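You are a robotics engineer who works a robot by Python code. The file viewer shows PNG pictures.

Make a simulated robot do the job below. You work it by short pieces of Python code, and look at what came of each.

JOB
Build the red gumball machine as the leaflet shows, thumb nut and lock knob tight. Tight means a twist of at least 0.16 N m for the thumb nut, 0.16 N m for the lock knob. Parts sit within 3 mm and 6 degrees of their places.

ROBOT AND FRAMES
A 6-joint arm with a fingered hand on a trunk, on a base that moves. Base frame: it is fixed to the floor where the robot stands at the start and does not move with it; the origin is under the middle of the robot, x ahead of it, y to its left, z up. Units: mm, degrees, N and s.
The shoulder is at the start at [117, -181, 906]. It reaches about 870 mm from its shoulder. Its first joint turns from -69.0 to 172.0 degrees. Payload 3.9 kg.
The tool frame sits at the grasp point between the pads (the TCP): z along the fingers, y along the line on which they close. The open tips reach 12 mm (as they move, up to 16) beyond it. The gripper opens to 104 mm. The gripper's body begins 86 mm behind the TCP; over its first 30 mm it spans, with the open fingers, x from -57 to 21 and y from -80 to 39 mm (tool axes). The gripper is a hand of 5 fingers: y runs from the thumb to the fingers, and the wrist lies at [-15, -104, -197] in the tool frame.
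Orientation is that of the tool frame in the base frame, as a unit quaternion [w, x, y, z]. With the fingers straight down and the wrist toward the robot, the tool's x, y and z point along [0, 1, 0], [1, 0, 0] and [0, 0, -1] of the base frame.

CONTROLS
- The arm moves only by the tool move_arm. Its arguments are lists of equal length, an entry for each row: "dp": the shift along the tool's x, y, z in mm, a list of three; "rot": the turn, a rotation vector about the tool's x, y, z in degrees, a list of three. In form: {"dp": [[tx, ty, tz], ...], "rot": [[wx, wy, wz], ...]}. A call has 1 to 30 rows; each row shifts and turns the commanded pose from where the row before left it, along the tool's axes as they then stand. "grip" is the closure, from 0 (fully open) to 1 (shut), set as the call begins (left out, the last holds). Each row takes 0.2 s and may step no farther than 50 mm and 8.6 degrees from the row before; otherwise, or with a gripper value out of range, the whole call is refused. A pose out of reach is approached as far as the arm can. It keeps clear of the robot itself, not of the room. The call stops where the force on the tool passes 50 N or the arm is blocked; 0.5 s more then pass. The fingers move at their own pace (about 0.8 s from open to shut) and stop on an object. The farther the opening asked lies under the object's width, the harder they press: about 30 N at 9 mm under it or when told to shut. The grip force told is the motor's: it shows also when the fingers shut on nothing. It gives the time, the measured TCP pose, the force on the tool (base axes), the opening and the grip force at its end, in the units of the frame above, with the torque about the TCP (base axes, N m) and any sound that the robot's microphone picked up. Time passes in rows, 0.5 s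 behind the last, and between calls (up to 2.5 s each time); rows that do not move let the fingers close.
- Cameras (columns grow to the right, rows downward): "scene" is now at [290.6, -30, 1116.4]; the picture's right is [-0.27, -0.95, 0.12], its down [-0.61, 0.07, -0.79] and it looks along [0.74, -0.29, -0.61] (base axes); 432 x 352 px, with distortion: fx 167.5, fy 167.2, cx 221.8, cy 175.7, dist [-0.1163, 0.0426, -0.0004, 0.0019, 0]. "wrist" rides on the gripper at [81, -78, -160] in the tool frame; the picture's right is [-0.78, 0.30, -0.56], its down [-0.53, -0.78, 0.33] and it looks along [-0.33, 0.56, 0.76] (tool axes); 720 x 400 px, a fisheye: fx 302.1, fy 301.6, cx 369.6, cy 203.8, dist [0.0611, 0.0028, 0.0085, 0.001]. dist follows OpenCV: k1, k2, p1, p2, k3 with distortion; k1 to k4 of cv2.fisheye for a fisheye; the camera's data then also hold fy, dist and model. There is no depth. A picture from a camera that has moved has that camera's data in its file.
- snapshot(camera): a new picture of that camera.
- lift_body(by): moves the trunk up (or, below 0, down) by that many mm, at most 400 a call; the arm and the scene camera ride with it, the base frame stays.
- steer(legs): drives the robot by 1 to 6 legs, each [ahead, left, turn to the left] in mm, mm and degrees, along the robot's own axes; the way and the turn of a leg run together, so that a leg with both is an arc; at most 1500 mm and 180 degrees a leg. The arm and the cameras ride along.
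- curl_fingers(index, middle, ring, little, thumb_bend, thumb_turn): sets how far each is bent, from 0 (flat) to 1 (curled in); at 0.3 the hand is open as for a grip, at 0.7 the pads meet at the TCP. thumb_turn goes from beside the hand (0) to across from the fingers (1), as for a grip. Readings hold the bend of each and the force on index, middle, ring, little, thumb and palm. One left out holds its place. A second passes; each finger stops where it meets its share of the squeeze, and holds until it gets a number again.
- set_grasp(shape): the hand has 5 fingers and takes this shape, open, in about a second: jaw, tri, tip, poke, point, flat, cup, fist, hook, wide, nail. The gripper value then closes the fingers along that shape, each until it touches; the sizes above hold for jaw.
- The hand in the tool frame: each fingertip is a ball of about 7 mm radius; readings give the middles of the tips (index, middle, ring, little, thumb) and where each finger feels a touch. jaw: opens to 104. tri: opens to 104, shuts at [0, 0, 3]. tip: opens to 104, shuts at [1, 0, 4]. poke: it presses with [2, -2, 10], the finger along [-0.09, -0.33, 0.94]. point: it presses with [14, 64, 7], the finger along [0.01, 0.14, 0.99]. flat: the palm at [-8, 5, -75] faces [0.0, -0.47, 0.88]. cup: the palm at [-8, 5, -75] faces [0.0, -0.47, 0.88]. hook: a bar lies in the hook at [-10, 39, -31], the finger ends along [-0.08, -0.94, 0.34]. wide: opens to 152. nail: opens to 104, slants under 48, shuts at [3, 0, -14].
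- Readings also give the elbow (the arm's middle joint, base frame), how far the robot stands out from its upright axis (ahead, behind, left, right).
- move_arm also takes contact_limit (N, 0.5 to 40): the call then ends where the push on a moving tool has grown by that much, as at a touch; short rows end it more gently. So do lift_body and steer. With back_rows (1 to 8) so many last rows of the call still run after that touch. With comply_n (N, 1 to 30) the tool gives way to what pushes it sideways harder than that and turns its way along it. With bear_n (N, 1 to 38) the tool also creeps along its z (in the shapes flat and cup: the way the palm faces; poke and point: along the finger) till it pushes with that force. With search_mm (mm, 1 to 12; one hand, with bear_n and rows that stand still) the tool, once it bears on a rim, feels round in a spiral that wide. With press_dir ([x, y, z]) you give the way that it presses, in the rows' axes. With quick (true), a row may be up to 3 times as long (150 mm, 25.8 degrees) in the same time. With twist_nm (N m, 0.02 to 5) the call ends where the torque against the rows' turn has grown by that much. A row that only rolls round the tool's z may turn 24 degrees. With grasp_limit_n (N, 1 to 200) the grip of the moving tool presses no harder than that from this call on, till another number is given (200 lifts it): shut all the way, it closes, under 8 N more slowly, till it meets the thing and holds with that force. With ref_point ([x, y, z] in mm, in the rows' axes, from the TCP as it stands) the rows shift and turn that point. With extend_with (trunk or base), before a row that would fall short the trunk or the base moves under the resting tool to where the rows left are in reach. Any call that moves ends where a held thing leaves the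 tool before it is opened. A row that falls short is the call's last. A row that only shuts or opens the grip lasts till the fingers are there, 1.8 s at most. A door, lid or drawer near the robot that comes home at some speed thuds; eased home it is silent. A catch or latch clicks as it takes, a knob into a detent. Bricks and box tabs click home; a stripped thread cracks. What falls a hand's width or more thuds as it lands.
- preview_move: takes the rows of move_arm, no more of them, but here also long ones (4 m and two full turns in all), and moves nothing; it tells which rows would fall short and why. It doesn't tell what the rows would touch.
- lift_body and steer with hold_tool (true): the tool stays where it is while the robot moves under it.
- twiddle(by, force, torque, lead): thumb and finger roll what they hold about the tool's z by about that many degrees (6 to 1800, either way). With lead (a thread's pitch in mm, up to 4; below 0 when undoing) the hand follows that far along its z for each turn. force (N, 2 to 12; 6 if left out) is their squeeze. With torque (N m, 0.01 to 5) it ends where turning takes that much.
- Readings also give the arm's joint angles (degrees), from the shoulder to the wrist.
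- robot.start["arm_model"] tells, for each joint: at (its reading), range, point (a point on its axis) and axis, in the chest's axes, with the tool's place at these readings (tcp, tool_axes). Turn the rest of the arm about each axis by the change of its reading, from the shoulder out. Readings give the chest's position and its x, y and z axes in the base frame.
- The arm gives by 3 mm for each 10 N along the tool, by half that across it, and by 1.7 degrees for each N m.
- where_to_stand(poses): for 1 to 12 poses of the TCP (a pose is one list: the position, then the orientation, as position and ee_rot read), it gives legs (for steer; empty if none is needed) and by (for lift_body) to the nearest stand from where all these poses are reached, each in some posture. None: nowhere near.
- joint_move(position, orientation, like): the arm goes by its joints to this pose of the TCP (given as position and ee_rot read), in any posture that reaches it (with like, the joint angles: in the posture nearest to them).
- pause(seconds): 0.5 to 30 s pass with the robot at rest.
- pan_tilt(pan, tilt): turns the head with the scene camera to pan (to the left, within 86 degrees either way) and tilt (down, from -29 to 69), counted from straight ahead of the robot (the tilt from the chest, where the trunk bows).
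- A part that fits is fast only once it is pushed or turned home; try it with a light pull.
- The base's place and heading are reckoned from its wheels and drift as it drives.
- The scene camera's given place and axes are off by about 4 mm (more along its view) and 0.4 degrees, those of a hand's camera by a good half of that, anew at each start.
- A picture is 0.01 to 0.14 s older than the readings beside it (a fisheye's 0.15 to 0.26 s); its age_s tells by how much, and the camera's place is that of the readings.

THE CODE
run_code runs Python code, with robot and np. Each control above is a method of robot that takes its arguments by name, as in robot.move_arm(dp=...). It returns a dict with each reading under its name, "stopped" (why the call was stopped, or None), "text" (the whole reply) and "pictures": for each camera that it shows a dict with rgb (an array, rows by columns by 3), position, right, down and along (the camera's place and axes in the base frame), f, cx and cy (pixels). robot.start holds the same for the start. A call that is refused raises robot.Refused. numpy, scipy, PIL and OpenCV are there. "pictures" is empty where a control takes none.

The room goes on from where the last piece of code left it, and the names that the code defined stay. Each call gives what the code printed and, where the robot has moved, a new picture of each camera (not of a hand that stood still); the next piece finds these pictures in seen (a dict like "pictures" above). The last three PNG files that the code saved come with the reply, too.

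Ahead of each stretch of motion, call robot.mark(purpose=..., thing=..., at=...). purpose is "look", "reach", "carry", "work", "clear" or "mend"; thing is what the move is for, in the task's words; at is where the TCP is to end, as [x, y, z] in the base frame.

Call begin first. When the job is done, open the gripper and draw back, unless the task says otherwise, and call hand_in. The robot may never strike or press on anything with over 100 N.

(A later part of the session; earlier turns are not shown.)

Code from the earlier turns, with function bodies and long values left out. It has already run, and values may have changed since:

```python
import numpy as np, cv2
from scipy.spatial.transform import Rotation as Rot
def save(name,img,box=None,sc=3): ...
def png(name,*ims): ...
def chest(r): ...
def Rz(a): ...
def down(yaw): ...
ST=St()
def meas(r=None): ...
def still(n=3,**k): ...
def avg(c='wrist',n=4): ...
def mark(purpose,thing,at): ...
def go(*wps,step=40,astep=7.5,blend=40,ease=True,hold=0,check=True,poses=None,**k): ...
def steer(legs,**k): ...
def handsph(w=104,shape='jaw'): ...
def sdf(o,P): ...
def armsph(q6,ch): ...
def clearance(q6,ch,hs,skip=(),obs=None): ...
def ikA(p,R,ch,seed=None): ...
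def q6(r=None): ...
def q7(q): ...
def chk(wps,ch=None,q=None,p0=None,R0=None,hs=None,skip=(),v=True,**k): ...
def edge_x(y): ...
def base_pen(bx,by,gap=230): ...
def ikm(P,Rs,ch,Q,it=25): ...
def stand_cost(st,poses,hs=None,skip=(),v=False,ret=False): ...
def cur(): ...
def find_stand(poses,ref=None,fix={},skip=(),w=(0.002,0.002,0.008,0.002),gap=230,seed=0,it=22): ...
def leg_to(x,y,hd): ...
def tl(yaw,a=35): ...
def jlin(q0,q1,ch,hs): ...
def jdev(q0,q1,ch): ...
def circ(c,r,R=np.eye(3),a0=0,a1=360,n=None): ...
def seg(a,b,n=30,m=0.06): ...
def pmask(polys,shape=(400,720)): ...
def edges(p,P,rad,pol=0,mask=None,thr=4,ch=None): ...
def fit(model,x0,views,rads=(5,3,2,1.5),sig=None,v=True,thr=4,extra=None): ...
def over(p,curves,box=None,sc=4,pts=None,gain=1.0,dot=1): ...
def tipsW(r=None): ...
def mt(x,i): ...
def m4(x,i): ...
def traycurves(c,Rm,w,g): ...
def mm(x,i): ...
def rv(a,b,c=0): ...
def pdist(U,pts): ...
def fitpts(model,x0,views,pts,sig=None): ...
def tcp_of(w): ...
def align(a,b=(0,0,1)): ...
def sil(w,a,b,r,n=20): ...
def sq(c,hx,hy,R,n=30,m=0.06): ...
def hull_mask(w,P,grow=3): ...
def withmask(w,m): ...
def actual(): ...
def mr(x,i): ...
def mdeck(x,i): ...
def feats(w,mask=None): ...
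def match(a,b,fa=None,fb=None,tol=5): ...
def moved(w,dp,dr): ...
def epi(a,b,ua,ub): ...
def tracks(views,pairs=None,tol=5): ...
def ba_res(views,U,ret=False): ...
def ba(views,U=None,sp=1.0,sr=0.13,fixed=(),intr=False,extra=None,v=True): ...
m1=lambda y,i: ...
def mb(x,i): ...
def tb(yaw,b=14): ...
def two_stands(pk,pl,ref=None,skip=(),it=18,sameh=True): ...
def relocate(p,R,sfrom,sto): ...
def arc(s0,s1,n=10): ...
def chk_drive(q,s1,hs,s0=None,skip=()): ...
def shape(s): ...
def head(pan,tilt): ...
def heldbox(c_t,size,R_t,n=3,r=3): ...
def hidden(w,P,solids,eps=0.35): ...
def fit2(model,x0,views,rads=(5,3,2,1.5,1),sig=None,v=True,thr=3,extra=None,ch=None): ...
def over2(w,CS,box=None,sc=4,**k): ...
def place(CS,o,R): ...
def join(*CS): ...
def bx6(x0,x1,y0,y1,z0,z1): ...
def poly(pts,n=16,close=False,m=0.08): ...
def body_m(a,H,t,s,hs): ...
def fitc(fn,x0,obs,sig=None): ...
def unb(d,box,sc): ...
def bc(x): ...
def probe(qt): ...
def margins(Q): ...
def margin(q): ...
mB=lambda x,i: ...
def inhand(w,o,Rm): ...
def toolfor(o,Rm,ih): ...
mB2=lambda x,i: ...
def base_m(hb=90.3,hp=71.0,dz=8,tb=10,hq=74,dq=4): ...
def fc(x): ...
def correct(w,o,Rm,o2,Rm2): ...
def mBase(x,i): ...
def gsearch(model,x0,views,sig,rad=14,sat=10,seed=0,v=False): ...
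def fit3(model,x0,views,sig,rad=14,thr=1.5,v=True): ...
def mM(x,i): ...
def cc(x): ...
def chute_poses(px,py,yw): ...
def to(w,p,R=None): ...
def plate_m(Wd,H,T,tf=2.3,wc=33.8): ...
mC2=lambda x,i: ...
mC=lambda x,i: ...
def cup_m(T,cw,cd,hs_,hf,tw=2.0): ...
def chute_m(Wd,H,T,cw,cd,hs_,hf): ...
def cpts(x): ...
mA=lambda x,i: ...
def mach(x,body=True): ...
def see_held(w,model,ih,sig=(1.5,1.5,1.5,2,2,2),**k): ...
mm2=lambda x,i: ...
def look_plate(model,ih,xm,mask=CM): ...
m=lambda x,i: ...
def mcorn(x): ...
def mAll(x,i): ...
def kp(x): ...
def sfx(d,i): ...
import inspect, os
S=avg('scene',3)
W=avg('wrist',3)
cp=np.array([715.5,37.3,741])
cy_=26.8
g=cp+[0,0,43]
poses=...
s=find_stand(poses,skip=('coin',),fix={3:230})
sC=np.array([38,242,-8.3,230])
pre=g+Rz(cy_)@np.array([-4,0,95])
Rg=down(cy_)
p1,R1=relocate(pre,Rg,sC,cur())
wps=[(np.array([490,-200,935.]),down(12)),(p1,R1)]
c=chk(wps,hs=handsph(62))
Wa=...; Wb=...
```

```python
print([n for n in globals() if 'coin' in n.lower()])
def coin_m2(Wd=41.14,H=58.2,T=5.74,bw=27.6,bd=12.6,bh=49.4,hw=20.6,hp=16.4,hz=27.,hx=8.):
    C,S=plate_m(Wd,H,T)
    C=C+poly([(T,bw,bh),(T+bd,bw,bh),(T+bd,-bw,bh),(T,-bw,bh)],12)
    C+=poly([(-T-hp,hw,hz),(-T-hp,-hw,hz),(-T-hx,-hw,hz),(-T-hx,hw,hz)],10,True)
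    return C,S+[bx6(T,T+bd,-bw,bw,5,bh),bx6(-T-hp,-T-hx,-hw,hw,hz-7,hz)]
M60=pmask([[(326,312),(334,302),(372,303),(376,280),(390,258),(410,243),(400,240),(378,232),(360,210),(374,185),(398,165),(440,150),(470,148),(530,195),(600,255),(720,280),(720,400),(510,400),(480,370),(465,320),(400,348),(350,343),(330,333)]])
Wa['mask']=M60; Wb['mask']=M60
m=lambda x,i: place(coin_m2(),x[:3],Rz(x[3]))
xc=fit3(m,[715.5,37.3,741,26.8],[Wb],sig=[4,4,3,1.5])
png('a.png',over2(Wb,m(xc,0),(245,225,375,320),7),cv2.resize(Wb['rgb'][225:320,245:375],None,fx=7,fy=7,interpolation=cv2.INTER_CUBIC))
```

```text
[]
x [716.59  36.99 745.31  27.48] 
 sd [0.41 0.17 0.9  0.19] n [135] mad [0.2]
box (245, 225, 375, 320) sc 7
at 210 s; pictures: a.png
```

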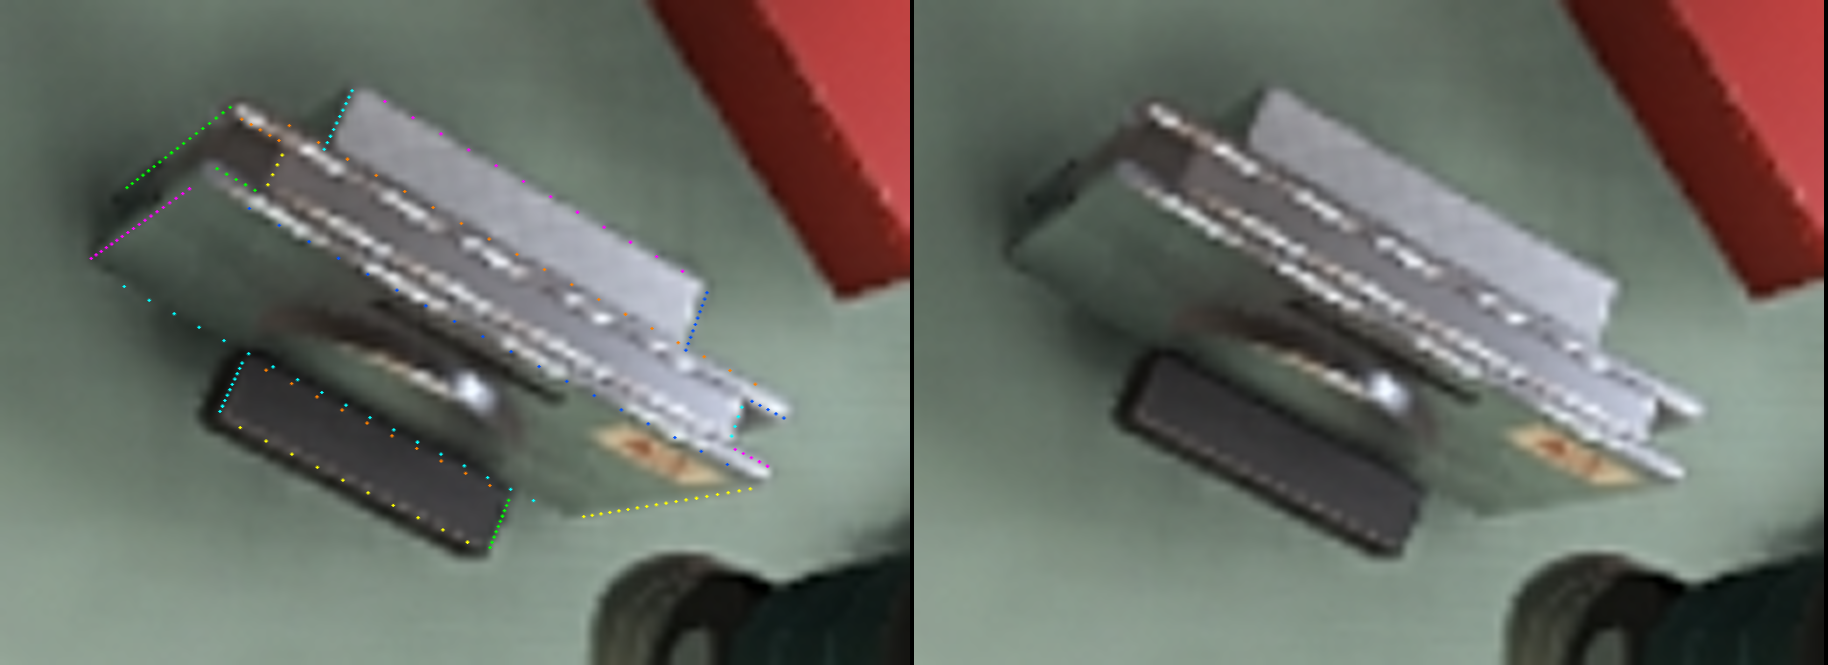

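```python
COIN=coin_m2()
G=xc[:3]+Rz(xc[3])@np.array([4.4,4,42.5]); Rg=down(xc[3])
pw,Rw=tcp_of(Wb); print(pw,ST.p,Rot.from_matrix(Rw@Rg.T).as_rotvec(degrees=True))
mark('reach','coin plate',G)
go((to(Wb,G+[0,0,14]),Rg),step=25)
Wc=avg('wrist',3); Wc['mask']=M60
xc2=fit3(m,xc,[Wc],sig=[2,2,3,1])
print('tips in plate frame',(tipsW()-meas()[0]+tcp_of(Wc)[0]-xc2[:3])@Rz(xc2[3]))
png('a.png',over2(Wc,m(xc2,0),None,5))
```

```text
[711.06  32.72 878.53] [710.   33.8 877.9] [ 0.1   0.11 -0.8 ]
t 211.7 stop None | p [718.1  44.9 800.5] err [ 0.51  1.25 -0.68] rerr [-0.12 -0.2  -0.25] | F [-0.4, -0.3, 1.4] M [-0.01, 0.03, -0.01] | w 61.6 gf 0.0 [0.1, 0.1, 0.0, 0.1, 0.0, 0.0] | q [58.0, -7.5, 0.0, 45.2, 14.5, -66.5, -32.8]
   > joints allow a turn about the tool's z of: [80.0, -10.0]
x [718.36  38.4  736.79  28.06] 
 sd [0.77 0.28 1.6  0.4 ] n [55] mad [0.17]
tips in plate frame [[ 41.4    9.95  58.77]
 [ 41.25  -6.95  58.53]
 [ 41.51 -23.24  63.19]
 [ 43.86 -38.84  74.85]
 [-35.97   5.88  60.03]]
box (264, 214, 400, 316) sc 5
at 212 s; pictures: scene, wrist, a.png
```

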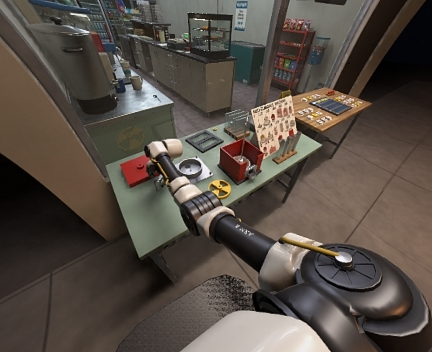

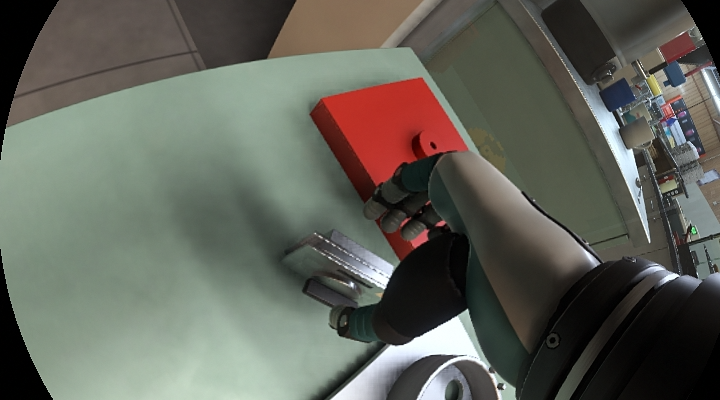

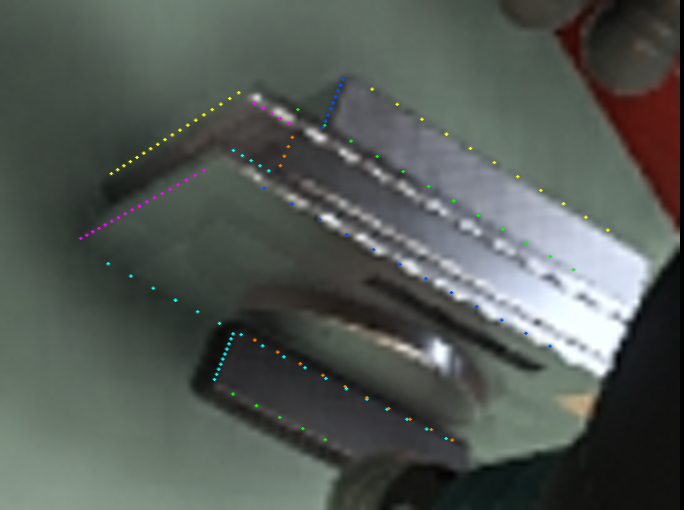

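```python
(Va,Vb,Vc),U=ba([Wa,Wb,Wc],fixed=(2,),sp=2.5,sr=0.25)
xc3=fit3(m,(xc+xc2)/2,[Va,Vb,Vc],sig=[2,2,4,1])
print('tips in plate frame',(tipsW()-meas()[0]+tcp_of(Vc)[0]-xc3[:3])@Rz(xc3[3]))
png('a.png',over2(Vb,m(xc3,0),None,5),over2(Vc,m(xc3,0),None,5))
```

```text
tracks 137 of 159 rms 0.125
[[-2.82  2.98 -0.5  -0.43 -0.04 -0.12]
 [-1.32  1.15 -2.54  0.09 -0.02 -0.06]
 [ 0.   -0.    0.    0.    0.    0.  ]] []
x [716.26  38.19 740.79  27.04] 
 sd [0.32 0.11 0.68 0.15] n [49, 121, 48] mad [0.13, 0.18, 0.18]
tips in plate frame [[ 43.18   9.91  54.77]
 [ 43.34  -6.99  54.53]
 [ 43.88 -23.28  59.19]
 [ 46.51 -38.83  70.85]
 [-34.1    4.46  56.03]]
box (243, 222, 371, 317) sc 5
box (264, 214, 402, 317) sc 5
at 212 s; pictures: a.png
```

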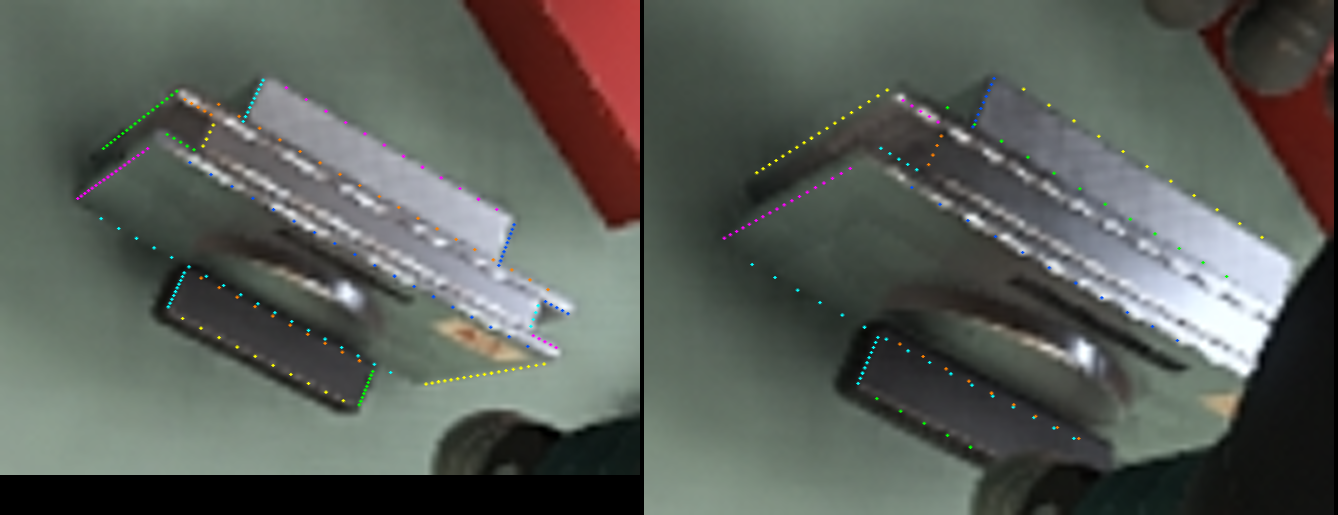

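```python
tgt=ST.p+Rz(xc3[3])@np.array([-1,0,-17])
mark('reach','coin plate',tgt)
r=go((tgt,ST.R),step=10,contact_limit=4)
if not r['stopped']:
    still(1,grip=1,grasp_limit_n=20); still(2)
    print(ST.r['text'])
    Wd=avg('wrist',3); save('a.png',Wd,(250,150,480,360),5)
```

```text
t 212.9 stop None | p [717.3  42.5 784.2] err [ 0.6  -0.7   0.02] rerr [-0.12 -0.2  -0.25] | F [0.0, -0.8, 0.0] M [-0.01, 0.0, 0.03] | w 61.6 gf 0.0 [0.0, 0.1, 0.1, 0.0, 0.1, 0.1] | q [57.8, -7.1, 0.0, 42.6, 15.2, -63.8, -33.8]
   > joints allow a turn about the tool's z of: [80.0, -10.0]
t 215.1 stop None | p [716.9  43.5 784.5] err [0.2  0.3  0.32] rerr [-0.06 -0.1  -0.25] | F [0.0, 0.3, 1.9] M [-0.01, 0.08, 0.05] | w 23.8 gf 21.1 [10.3, 3.7, 3.7, 0.1, 17.4, 0.0] | q [57.8, -7.1, 0.0, 42.5, 15.2, -64.0, -33.9]
   > mean force: [-0.22, 0.03, 0.41]
   > touch: [[4.5, 15.0, 3.8], [-10.6, 14.2, 3.9], [-28.7, 12.6, 0.8], -, [0.3, -16.8, 4.7]]
   > joints allow a turn about the tool's z of: [80.0, -10.0]
t 215.7 stop None | p [716.9  43.4 784.6] err [0.2  0.2  0.42] rerr [-0.06 -0.1  -0.25] | F [-0.1, 0.0, 2.2] M [-0.02, 0.08, 0.05] | w 23.3 gf 20.1 [10.3, 3.8, 3.9, 0.0, 17.3, 0.1] | q [57.9, -7.1, 0.0, 42.5, 15.2, -64.0, -33.9]
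   > mean force: [-0.64, -0.35, 2.01]
   > touch: [[6.0, 14.3, 4.4], [-11.2, 13.7, 4.4], [-27.2, 13.3, 1.5], -, [-0.4, -16.4, 4.6]]
   > joints allow a turn about the tool's z of: [80.0, -10.0]
time_s: 215.7
position: [716.9, 43.4, 784.6]
ee_rot: [0.001, 0.521, 0.854, 0.0]
force: [-0.1, 0.0, 2.2]
mean force: [-0.64, -0.35, 2.01]
moment: [-0.02, 0.08, 0.05]
width: 23.3
finger_force: 20.1
shape: jaw
bend: [0.61, 0.61, 0.62, 0.65, 0.6, 1.0]
finger forces: [10.3, 3.8, 3.9, 0.0, 17.3, 0.1]
fingertips: [[5.9, 19.3, 3.6], [-10.9, 19.5, 2.8], [-27.9, 18.8, 0.9], [-41.6, 16.1, -12.2], [0.5, -20.9, 3.0]]
touch: [[6.0, 14.3, 4.4], [-11.2, 13.7, 4.4], [-27.2, 13.3, 1.5], -, [-0.4, -16.4, 4.6]]
joint angles: [57.9, -7.1, 0.0, 42.5, 15.2, -64.0, -33.9]
elbow: [329.1, 56.5, 999.6]
joints allow a turn about the tool's z of: [80.0, -10.0]
trunk travel left (down, up): [-281.0, 176.0]
robot x, y, heading: [37.8, 237.4, -8.1]
stands out: [764.0, 318.0, 297.0, 297.0]
chest position: [30.4, 238.5, 1179.2]
chest axes: [[0.9863, -0.1424, -0.0837], [0.143, 0.9897, 0.0008], [0.0827, -0.0128, 0.9965]]
head pan, tilt: [-32.0, 42.1]
at 216 s; pictures: scene, wrist, a.png
```

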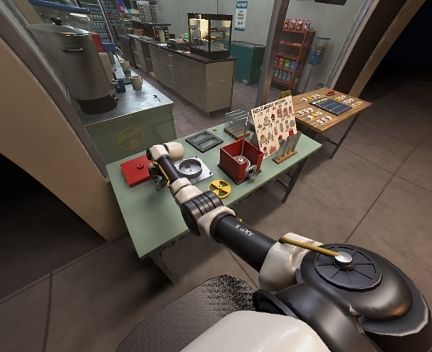

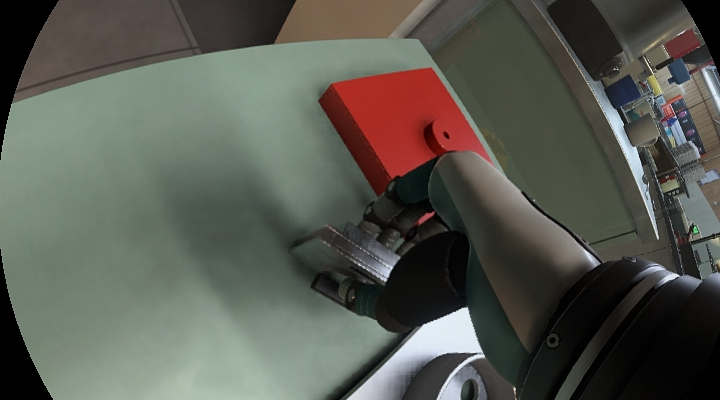

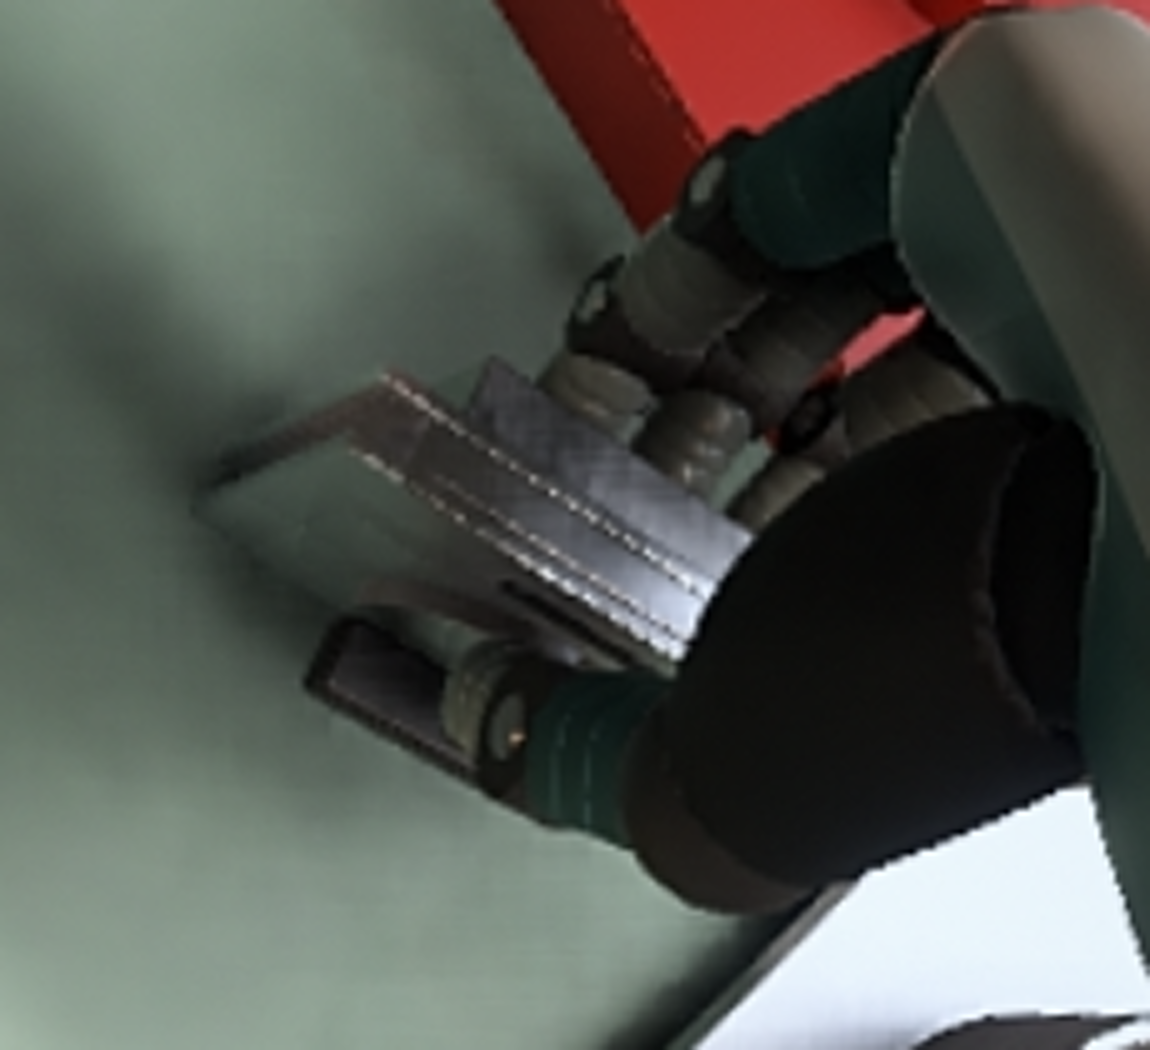

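```python
Mc=pmask([[(338,285),(350,276),(382,283),(392,262),(402,252),(356,228),(364,202),(386,180),(440,150),(470,148),(530,195),(600,255),(720,280),(720,400),(510,400),(480,370),(465,310),(400,335),(375,322),(345,308)]])
Wd['mask']=Mc
ih=inhand(Wd,xc3[:3],Rz(xc3[3]))
o,Rr,CS=see_held(Wd,COIN,ih,sig=(1.5,1.5,1.5,2,2,2)); ihc=inhand(Wd,o,Rr); print(ihc[0])
png('b.png',over2(Wd,CS,None,6))
xm0=np.array([568,-356,754,-3.6,0,0.])
tp,tR=toolfor(xm0[:3]+Rz(xm0[3])@np.array([-77.7,0,148]),Rz(xm0[3]),ihc)
wps=[(ST.p+[0,0,30],ST.R),(np.array([690,20,880.]),ST.R),(np.array([490,-200,tp[2]+5]),down(5)),(tp,tR)]
hs=np.r_[handsph(24),heldbox(np.array([-4,-2,13]),np.array([83,42,58]),np.eye(3))]
c=chk(wps,hs=hs,skip=('coin','table')); print(tp)
```

```text
x [-2.7  -1.65 -1.    3.1   2.88  0.16] 
 sd [0.57 0.18 1.02 0.71 0.7  0.62] n [42] mad [0.09]
held [711.34  38.94 739.71] [ 4.07  1.15 27.24]
[-0.63 -7.13 45.48]
box (268, 209, 408, 320) sc 6
err 0.0 sv 51 margin 15 dq 10 q [ 33.  52.  91.  52. -81.  -5.] {'deck': (21, 39), 'rod': (22, 23), 'body': (30, 53), 'lid': (41, 43)}
[ 496.9  -347.56  947.45]
at 216 s; pictures: b.png
```

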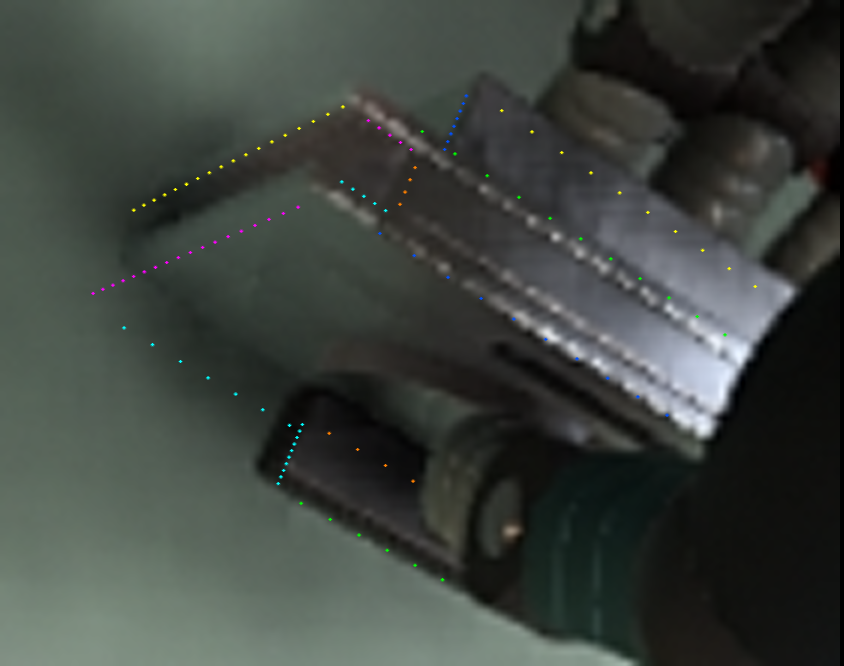

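```python
ihc=ih; print(ihc[0])
tp,tR=toolfor(xm0[:3]+Rz(xm0[3])@np.array([-77.7,0,148]),Rz(xm0[3]),ihc)
wps=[(ST.p+[0,0,30],ST.R),(np.array([690,20,880.]),ST.R),(np.array([490,-200,tp[2]+5]),down(5)),(tp,tR)]
mark('carry','coin plate',tp)
go(*wps,blend=30,hold=1)
We=avg('wrist',4); We['mask']=Mc
save('a.png',We,(200,100,480,400),4)
print(ST.r['touch'],ST.r['mean force'] if 'mean force' in ST.r else '')
```

```text
[-3.55 -3.1  44.41]
t 219.2 stop None | p [ 493.3 -347.1  944.1] err [-0.45  0.57 -2.31] rerr [ 0.03 -0.06  0.07] | F [-0.3, 0.4, -2.4] M [0.02, 0.0, -0.02] | w 19.7 gf 20.1 [11.4, 3.6, 2.4, 0.1, 21.4, 0.0] | q [34.4, 52.8, 0.0, 88.9, 55.7, -81.9, -5.4]
   > touch: [[5.4, 13.1, 5.2], [-11.0, 12.2, 3.5], [-27.1, 11.6, 1.5], -, [-0.7, -14.5, 2.6]]
   > joints allow a turn about the tool's z of: [130.0, -60.0]
[[5.4, 13.1, 5.2], [-11.0, 12.2, 3.5], [-27.1, 11.6, 1.5], None, [-0.7, -14.5, 2.6]]
at 219 s; pictures: scene, wrist, a.png
```

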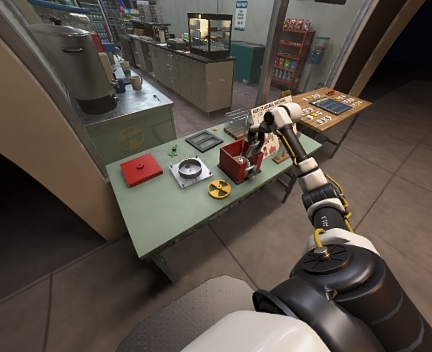

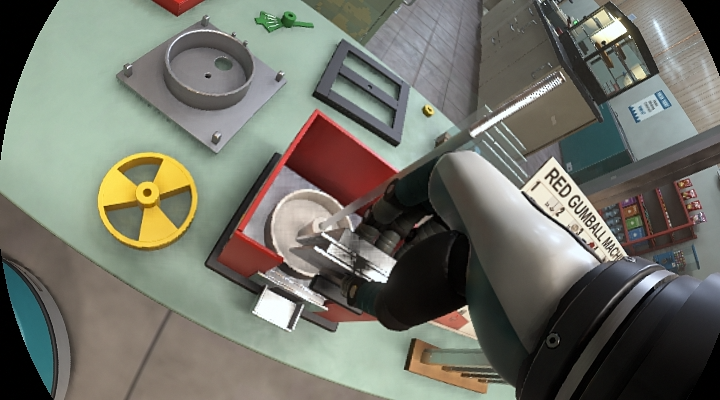

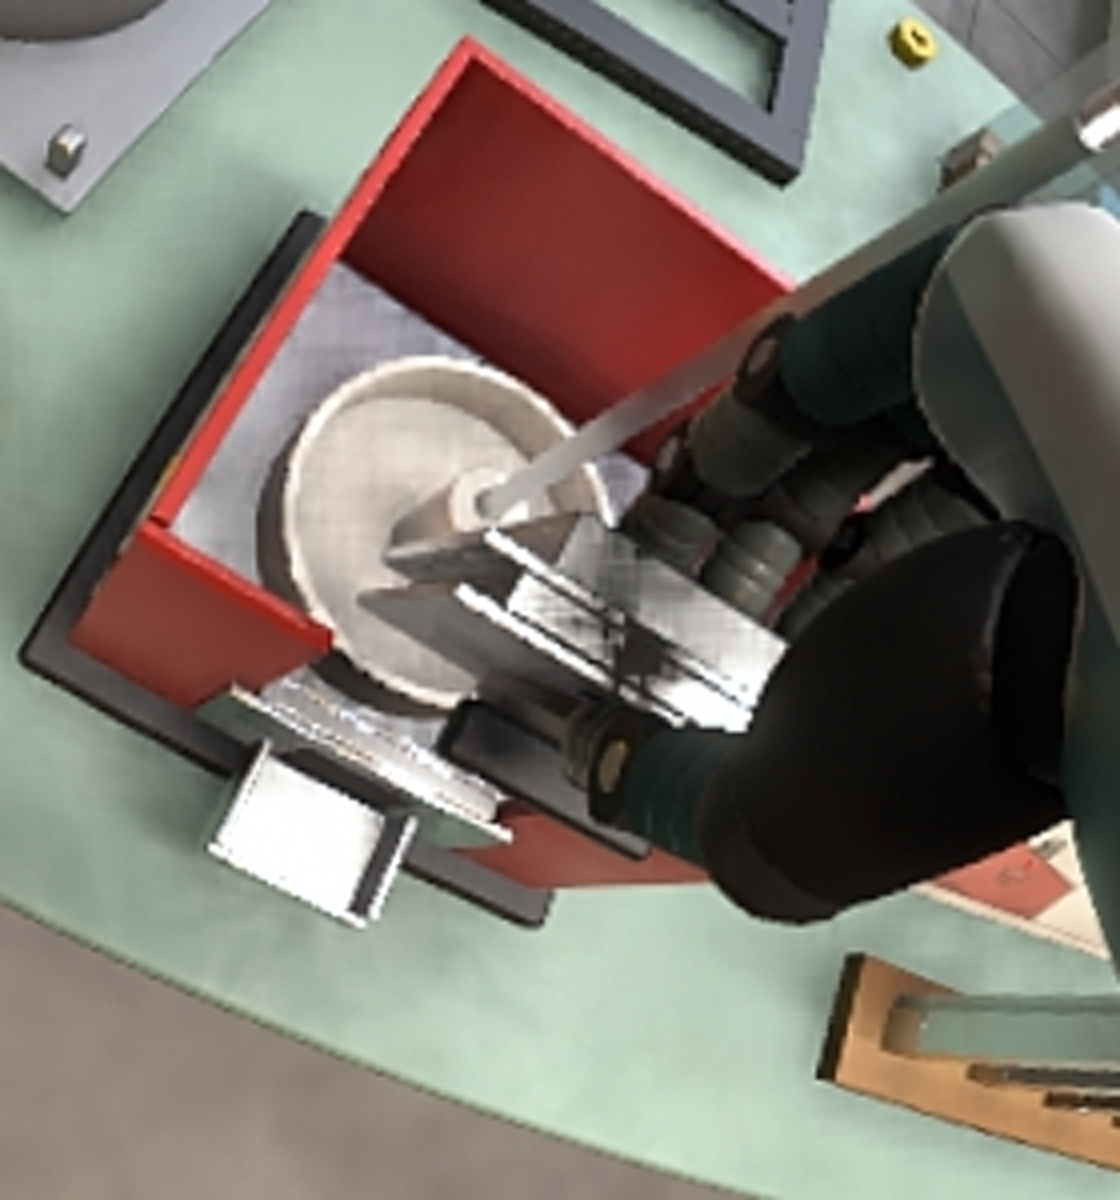

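```python
bx=(280,215,400,325)
p_,R_=tcp_of(We)
png('a.png',over(We,[],bx,9,gain=1.3) if False else (255*(cv2.resize(We['rgb'][bx[1]:bx[3],bx[0]:bx[2]],None,fx=9,fy=9,interpolation=cv2.INTER_CUBIC)/255.)**0.75).astype(np.uint8))
png('b.png',over2(We,place(COIN,p_+R_@ihc[0],R_@ihc[1]),bx,9))
print(ST.r['fingertips'])
```

```text
box (280, 215, 400, 325) sc 9
[[6.1, 17.4, 4.3], [-10.4, 17.1, 3.1], [-26.8, 16.4, 0.6], [-43.1, 13.0, -12.3], [0.2, -18.2, 3.4]]
at 219 s; pictures: a.png, b.png
```

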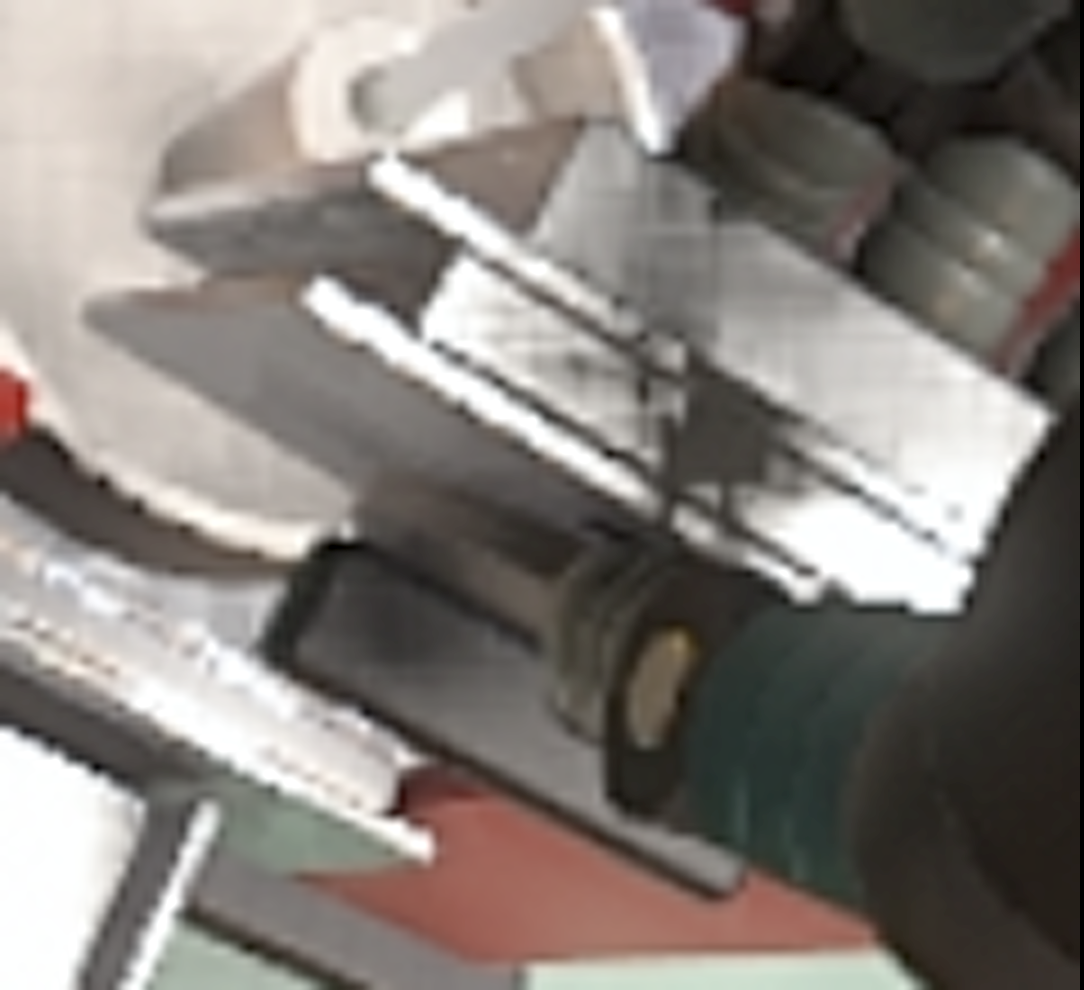

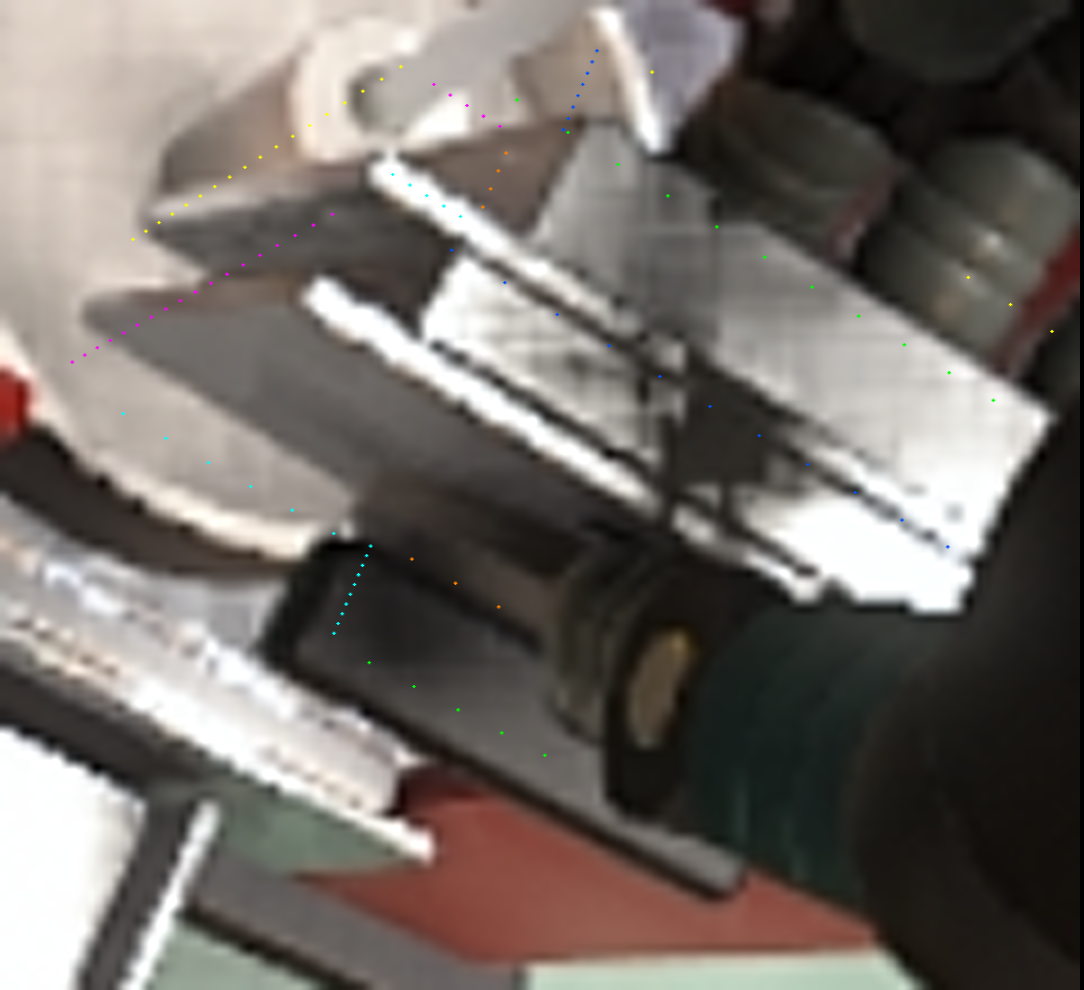

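```python
T_,Wd_,H_=5.74,41.14,58.2
CP={'bt':(T_,Wd_,H_),'ft':(-T_,Wd_,H_),'bb':(T_,Wd_,0),'fb':(-T_,Wd_,0),'xl':(T_+12.6,27.6,49.4),'xr':(T_+12.6,-27.6,49.4),'hl':(-T_-16.4,20.6,27),'hr':(-T_-16.4,-20.6,27),'c1':(T_-2.3,33.8,H_),'c2':(-T_+2.3,33.8,H_)}
def heldfit(w,pts,CPd,ih,sig=(5,5,5,10,10,10)):
    p,R=tcp_of(w); Rb=R@ih[1]; o=p+R@ih[0]; c=p-o
    pose=lambda x:(o+x[:3]+c-rv(*x[3:6])@c,rv(*x[3:6])@Rb)
    def fn(x):
        a,b=pose(x); return {k:a+b@np.array(v) for k,v in CPd.items()}
    x=fitc(fn,np.zeros(6),[(w,pts)],sig); a,b=pose(x); print('held',a,Rot.from_matrix(b).as_euler('xyz',degrees=True)); return a,b
pts=unb({'bt':(388,152),'ft':(303,298),'bb':(150,205),'fb':(80,318),'xl':(592,118),'xr':(1060,412),'hl':(297,668),'hr':(728,878),'c1':(458,255),'c2':(420,335)},bx,9)
o,Rr=heldfit(We,pts,CP,ihc); ihc2=inhand(We,o,Rr)
Mc=pmask([[(338,285),(350,272),(388,283),(392,270),(402,255),(356,228),(364,202),(386,180),(440,150),(470,148),(530,195),(600,255),(720,280),(720,400),(510,400),(480,370),(465,310),(400,335),(375,318),(345,304)]]); We['mask']=Mc
o,Rr,CS=see_held(We,COIN,ihc2,sig=(.7,.7,.7,1,1,1)); ihc2=inhand(We,o,Rr)
print('tips in plate',(np.array(ST.r['fingertips'])-ihc2[0])@ihc2[1])
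mm=lambda x,i:(mach(x)[0],mach(x)[1]+CS[1])
xm=fit3(mm,xm0,[We],sig=[4,4,4,.8,.15,.15]); Rm=rv(xm[4],xm[5])@Rz(xm[3])
print('rel',(o-xm[:3])@Rm,Rot.from_matrix(Rm.T@Rr).as_euler('xyz',degrees=True))
png('b.png',over2(We,CS,bx,9)); png('a.png',over2(We,mm(xm,0),(195,100,420,345),4))
```

```text
corners x [ -1.84  -2.44  -8.2   -0.27 -11.9   -0.31] res 9.2
held [ 497.28 -352.76  892.06] [  0.54 -12.    -3.82]
x [-1.13 -0.21  0.75 -1.14 -0.   -2.41] 
 sd [0.35 0.33 0.82 0.46 0.25 0.41] n [61] mad [0.13]
held [ 495.88 -354.18  892.94] [ -0.62 -12.1   -5.99]
tips in plate [[ 23.15  13.61  43.41]
 [ 23.88  -2.89  44.32]
 [ 24.48 -19.33  46.59]
 [ 24.6  -35.9   59.59]
 [-11.17   5.94  51.53]]
x [ 567.85 -354.58  752.85   -3.29    0.04   -0.41] 
 sd [0.16 0.15 0.29 0.08 0.09 0.08] n [213] mad [0.12]
rel [-70.88  -3.57 140.6 ] [ -0.7  -11.7   -2.68]
box (280, 215, 400, 325) sc 9
box (195, 100, 420, 345) sc 4
at 219 s; pictures: b.png, a.png
```

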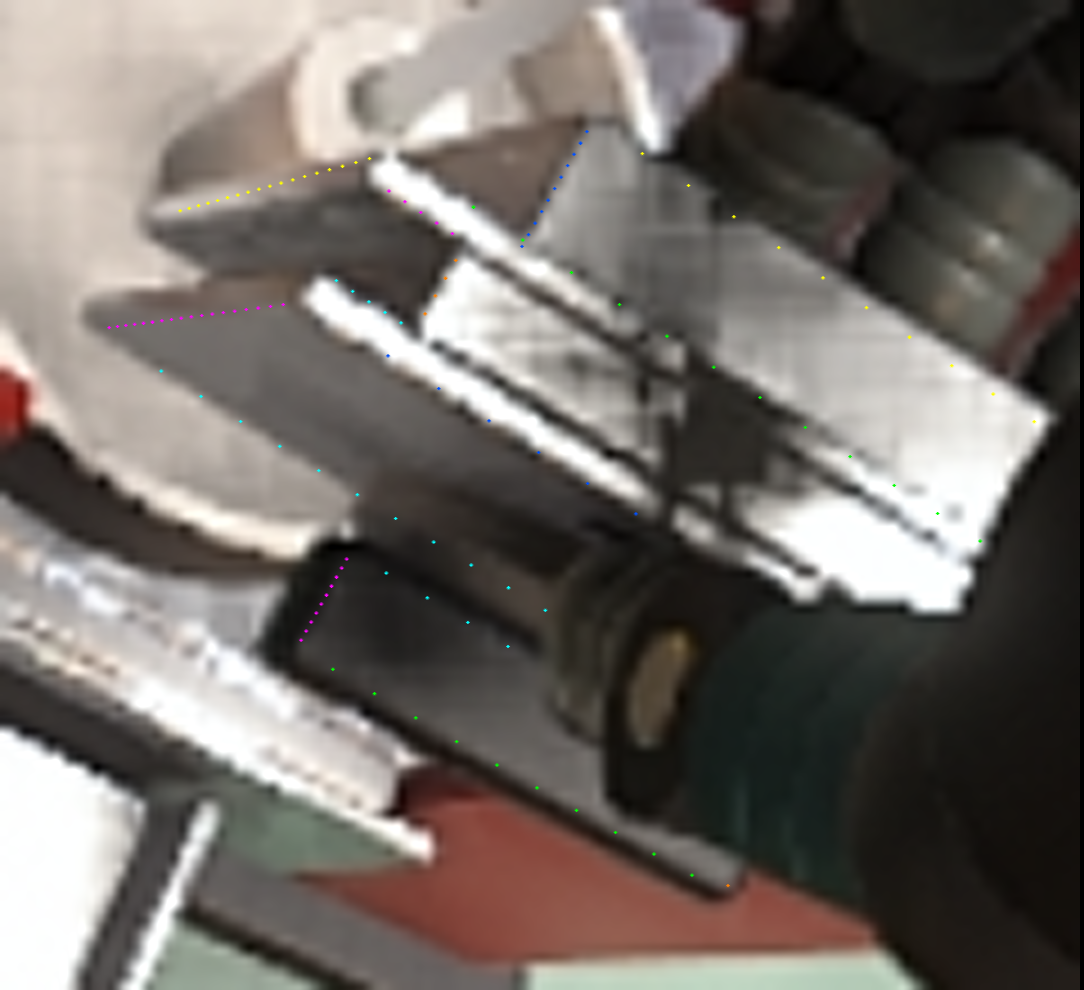

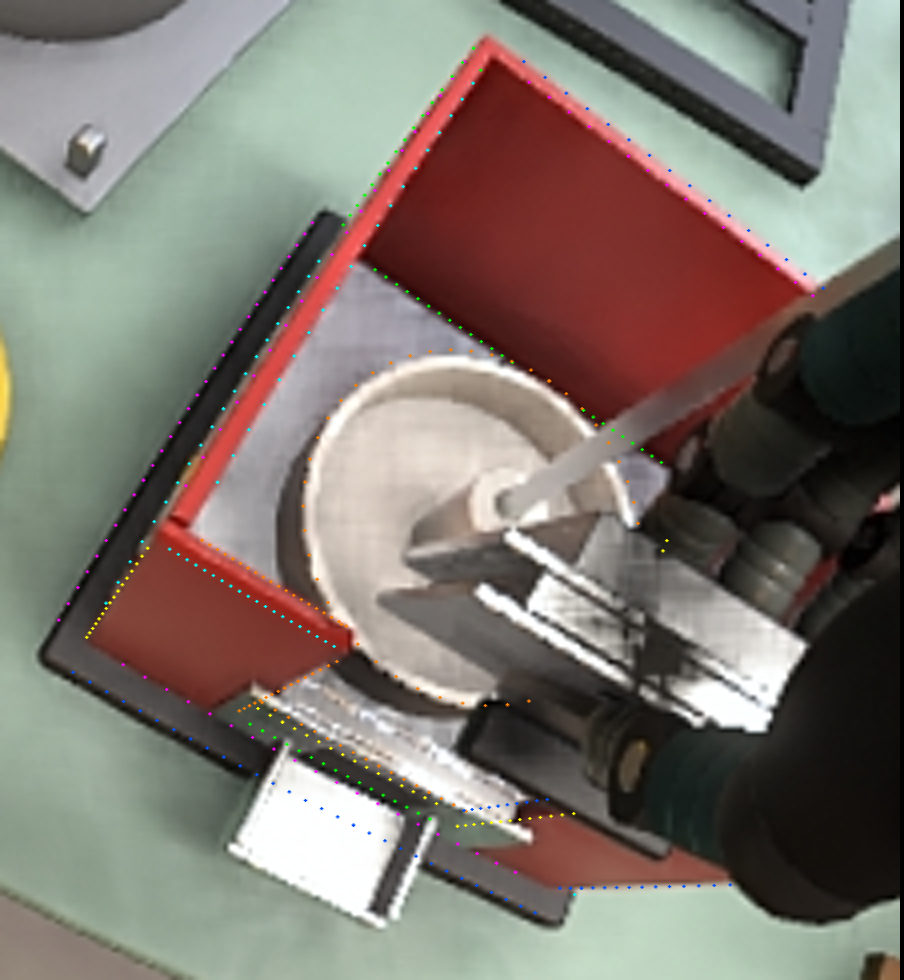

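```python
Rt=Rz(xm[3]); o2=xm[:3]+Rm@np.array([-77.7,0,124.5])
pc,Rcm=correct(We,o,Rr,o2,Rt)
c=chk([(pc,Rcm)],hs=handsph(20),skip=('body','table'))
mark('carry','coin plate',pc)
go((pc,Rcm),step=12,astep=4,hold=1)
Wf,o,Rr,xm,Rm,rel,e,CS=look_plate(COIN,ihc2,xm,Mc)
print(ST.r['width'],ST.r['touch'])
png('a.png',over2(Wf,join(CS,mach(xm)),(250,200,400,330),8))
```

```text
err 0.0 sv 56 margin 17 dq 8 q [ 49.  41.  73.  43. -98. -17.] {'rod': (11, 12), 'leaflet': (159, 31), 'wheel': (183, 21), 'posts': (191, 33)}
t 220.4 stop None | p [ 497.4 -342.   929. ] err [-0.31  3.02 -0.94] rerr [-0.14 -0.18  0.06] | F [0.8, -0.2, -2.9] M [0.01, 0.0, 0.01] | w 19.2 gf 20.1 [11.8, 3.7, 2.5, 0.0, 21.3, 0.0] | q [48.3, 41.6, 0.0, 74.6, 43.3, -97.5, -16.1]
   > touch: [[5.9, 12.9, 5.0], [-11.5, 12.4, 3.9], [-26.5, 11.3, 0.7], -, [-0.4, -13.8, 2.9]]
   > joints allow a turn about the tool's z of: [130.0, -40.0]
held [ 489.72 -347.77  883.89] [ 0.69 -0.63 -3.08]
rel [-71.54   1.85 130.18] [ 0.62 -0.62  0.15]
19.2 [[5.9, 12.9, 5.0], [-11.5, 12.4, 3.9], [-26.5, 11.3, 0.7], None, [-0.4, -13.8, 2.9]]
box (250, 200, 400, 330) sc 8
at 220 s; pictures: scene, wrist, a.png
```

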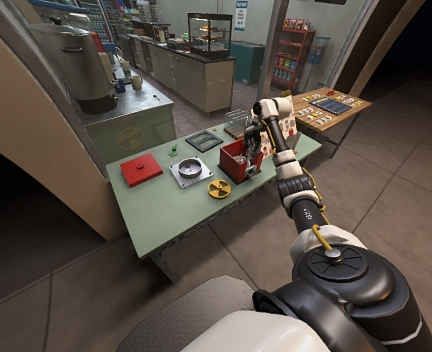

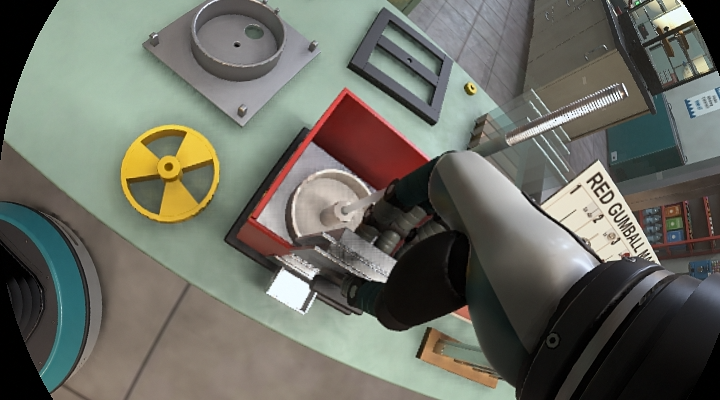

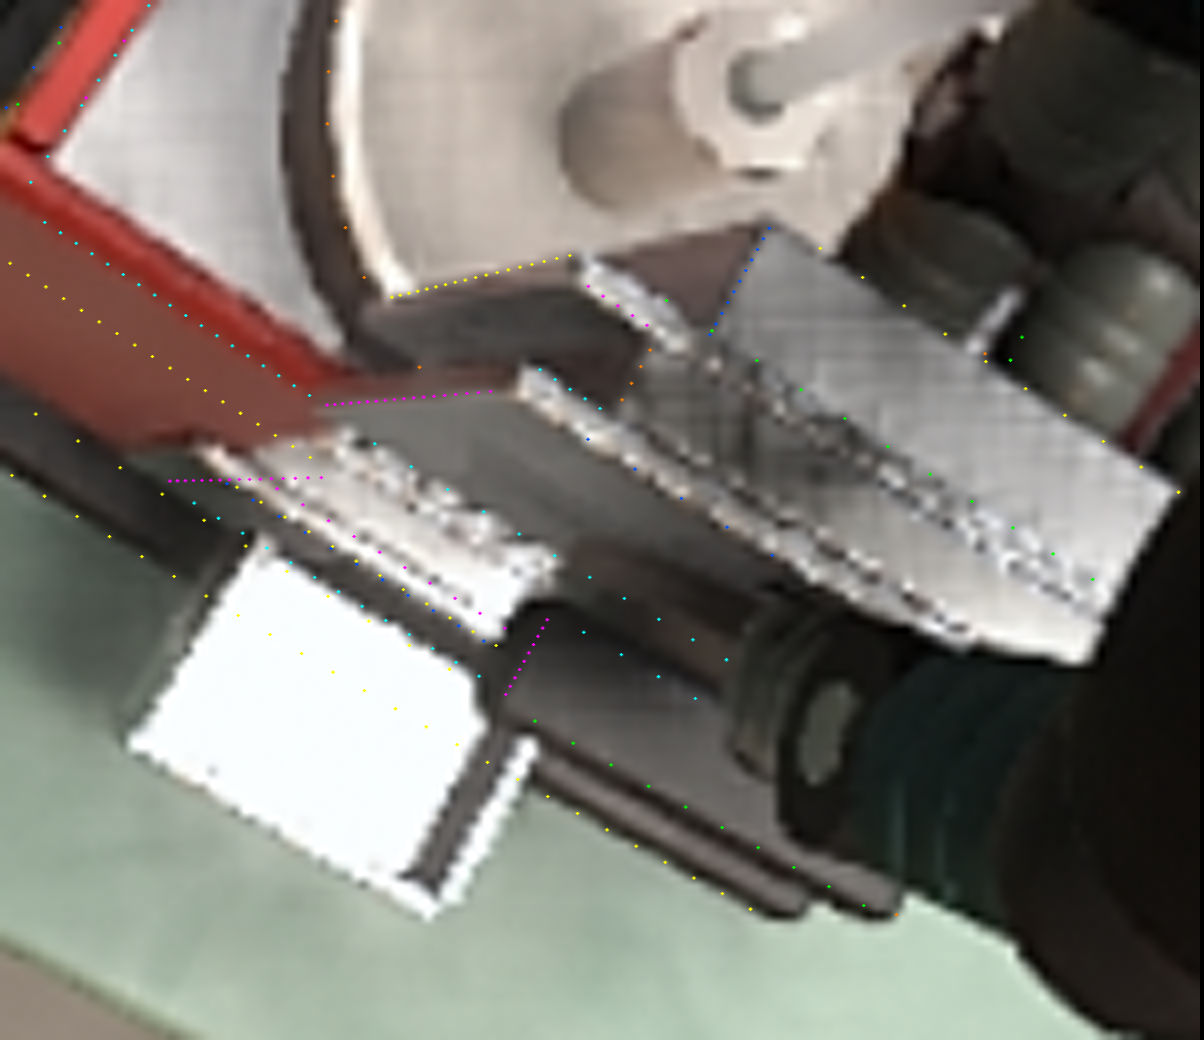

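```python
ihc3=inhand(Wf,o,Rr)
mm=lambda x,i:(mach(x)[0],mach(x)[1]+CS[1])
xm=fit3(mm,[567.85,-354.58,752.85,-3.3,0,0],[Wf],sig=[4,4,4,.6,.25,.25],rad=18); Rm=rv(xm[4],xm[5])@Rz(xm[3])
print('rel',(o-xm[:3])@Rm,Rot.from_matrix(Rm.T@Rr).as_euler('xyz',degrees=True))
png('a.png',over2(Wf,join(CS,mach(xm)),(215,80,445,330),5))
```

```text
x [ 561.11 -353.5   753.44   -3.25    0.06   -0.01] 
 sd [0.17 0.18 0.41 0.09 0.13 0.11] n [159] mad [0.18]
rel [-71.57   1.81 130.45] [ 0.64 -0.62  0.17]
box (215, 80, 445, 330) sc 5
at 220 s; pictures: a.png
```

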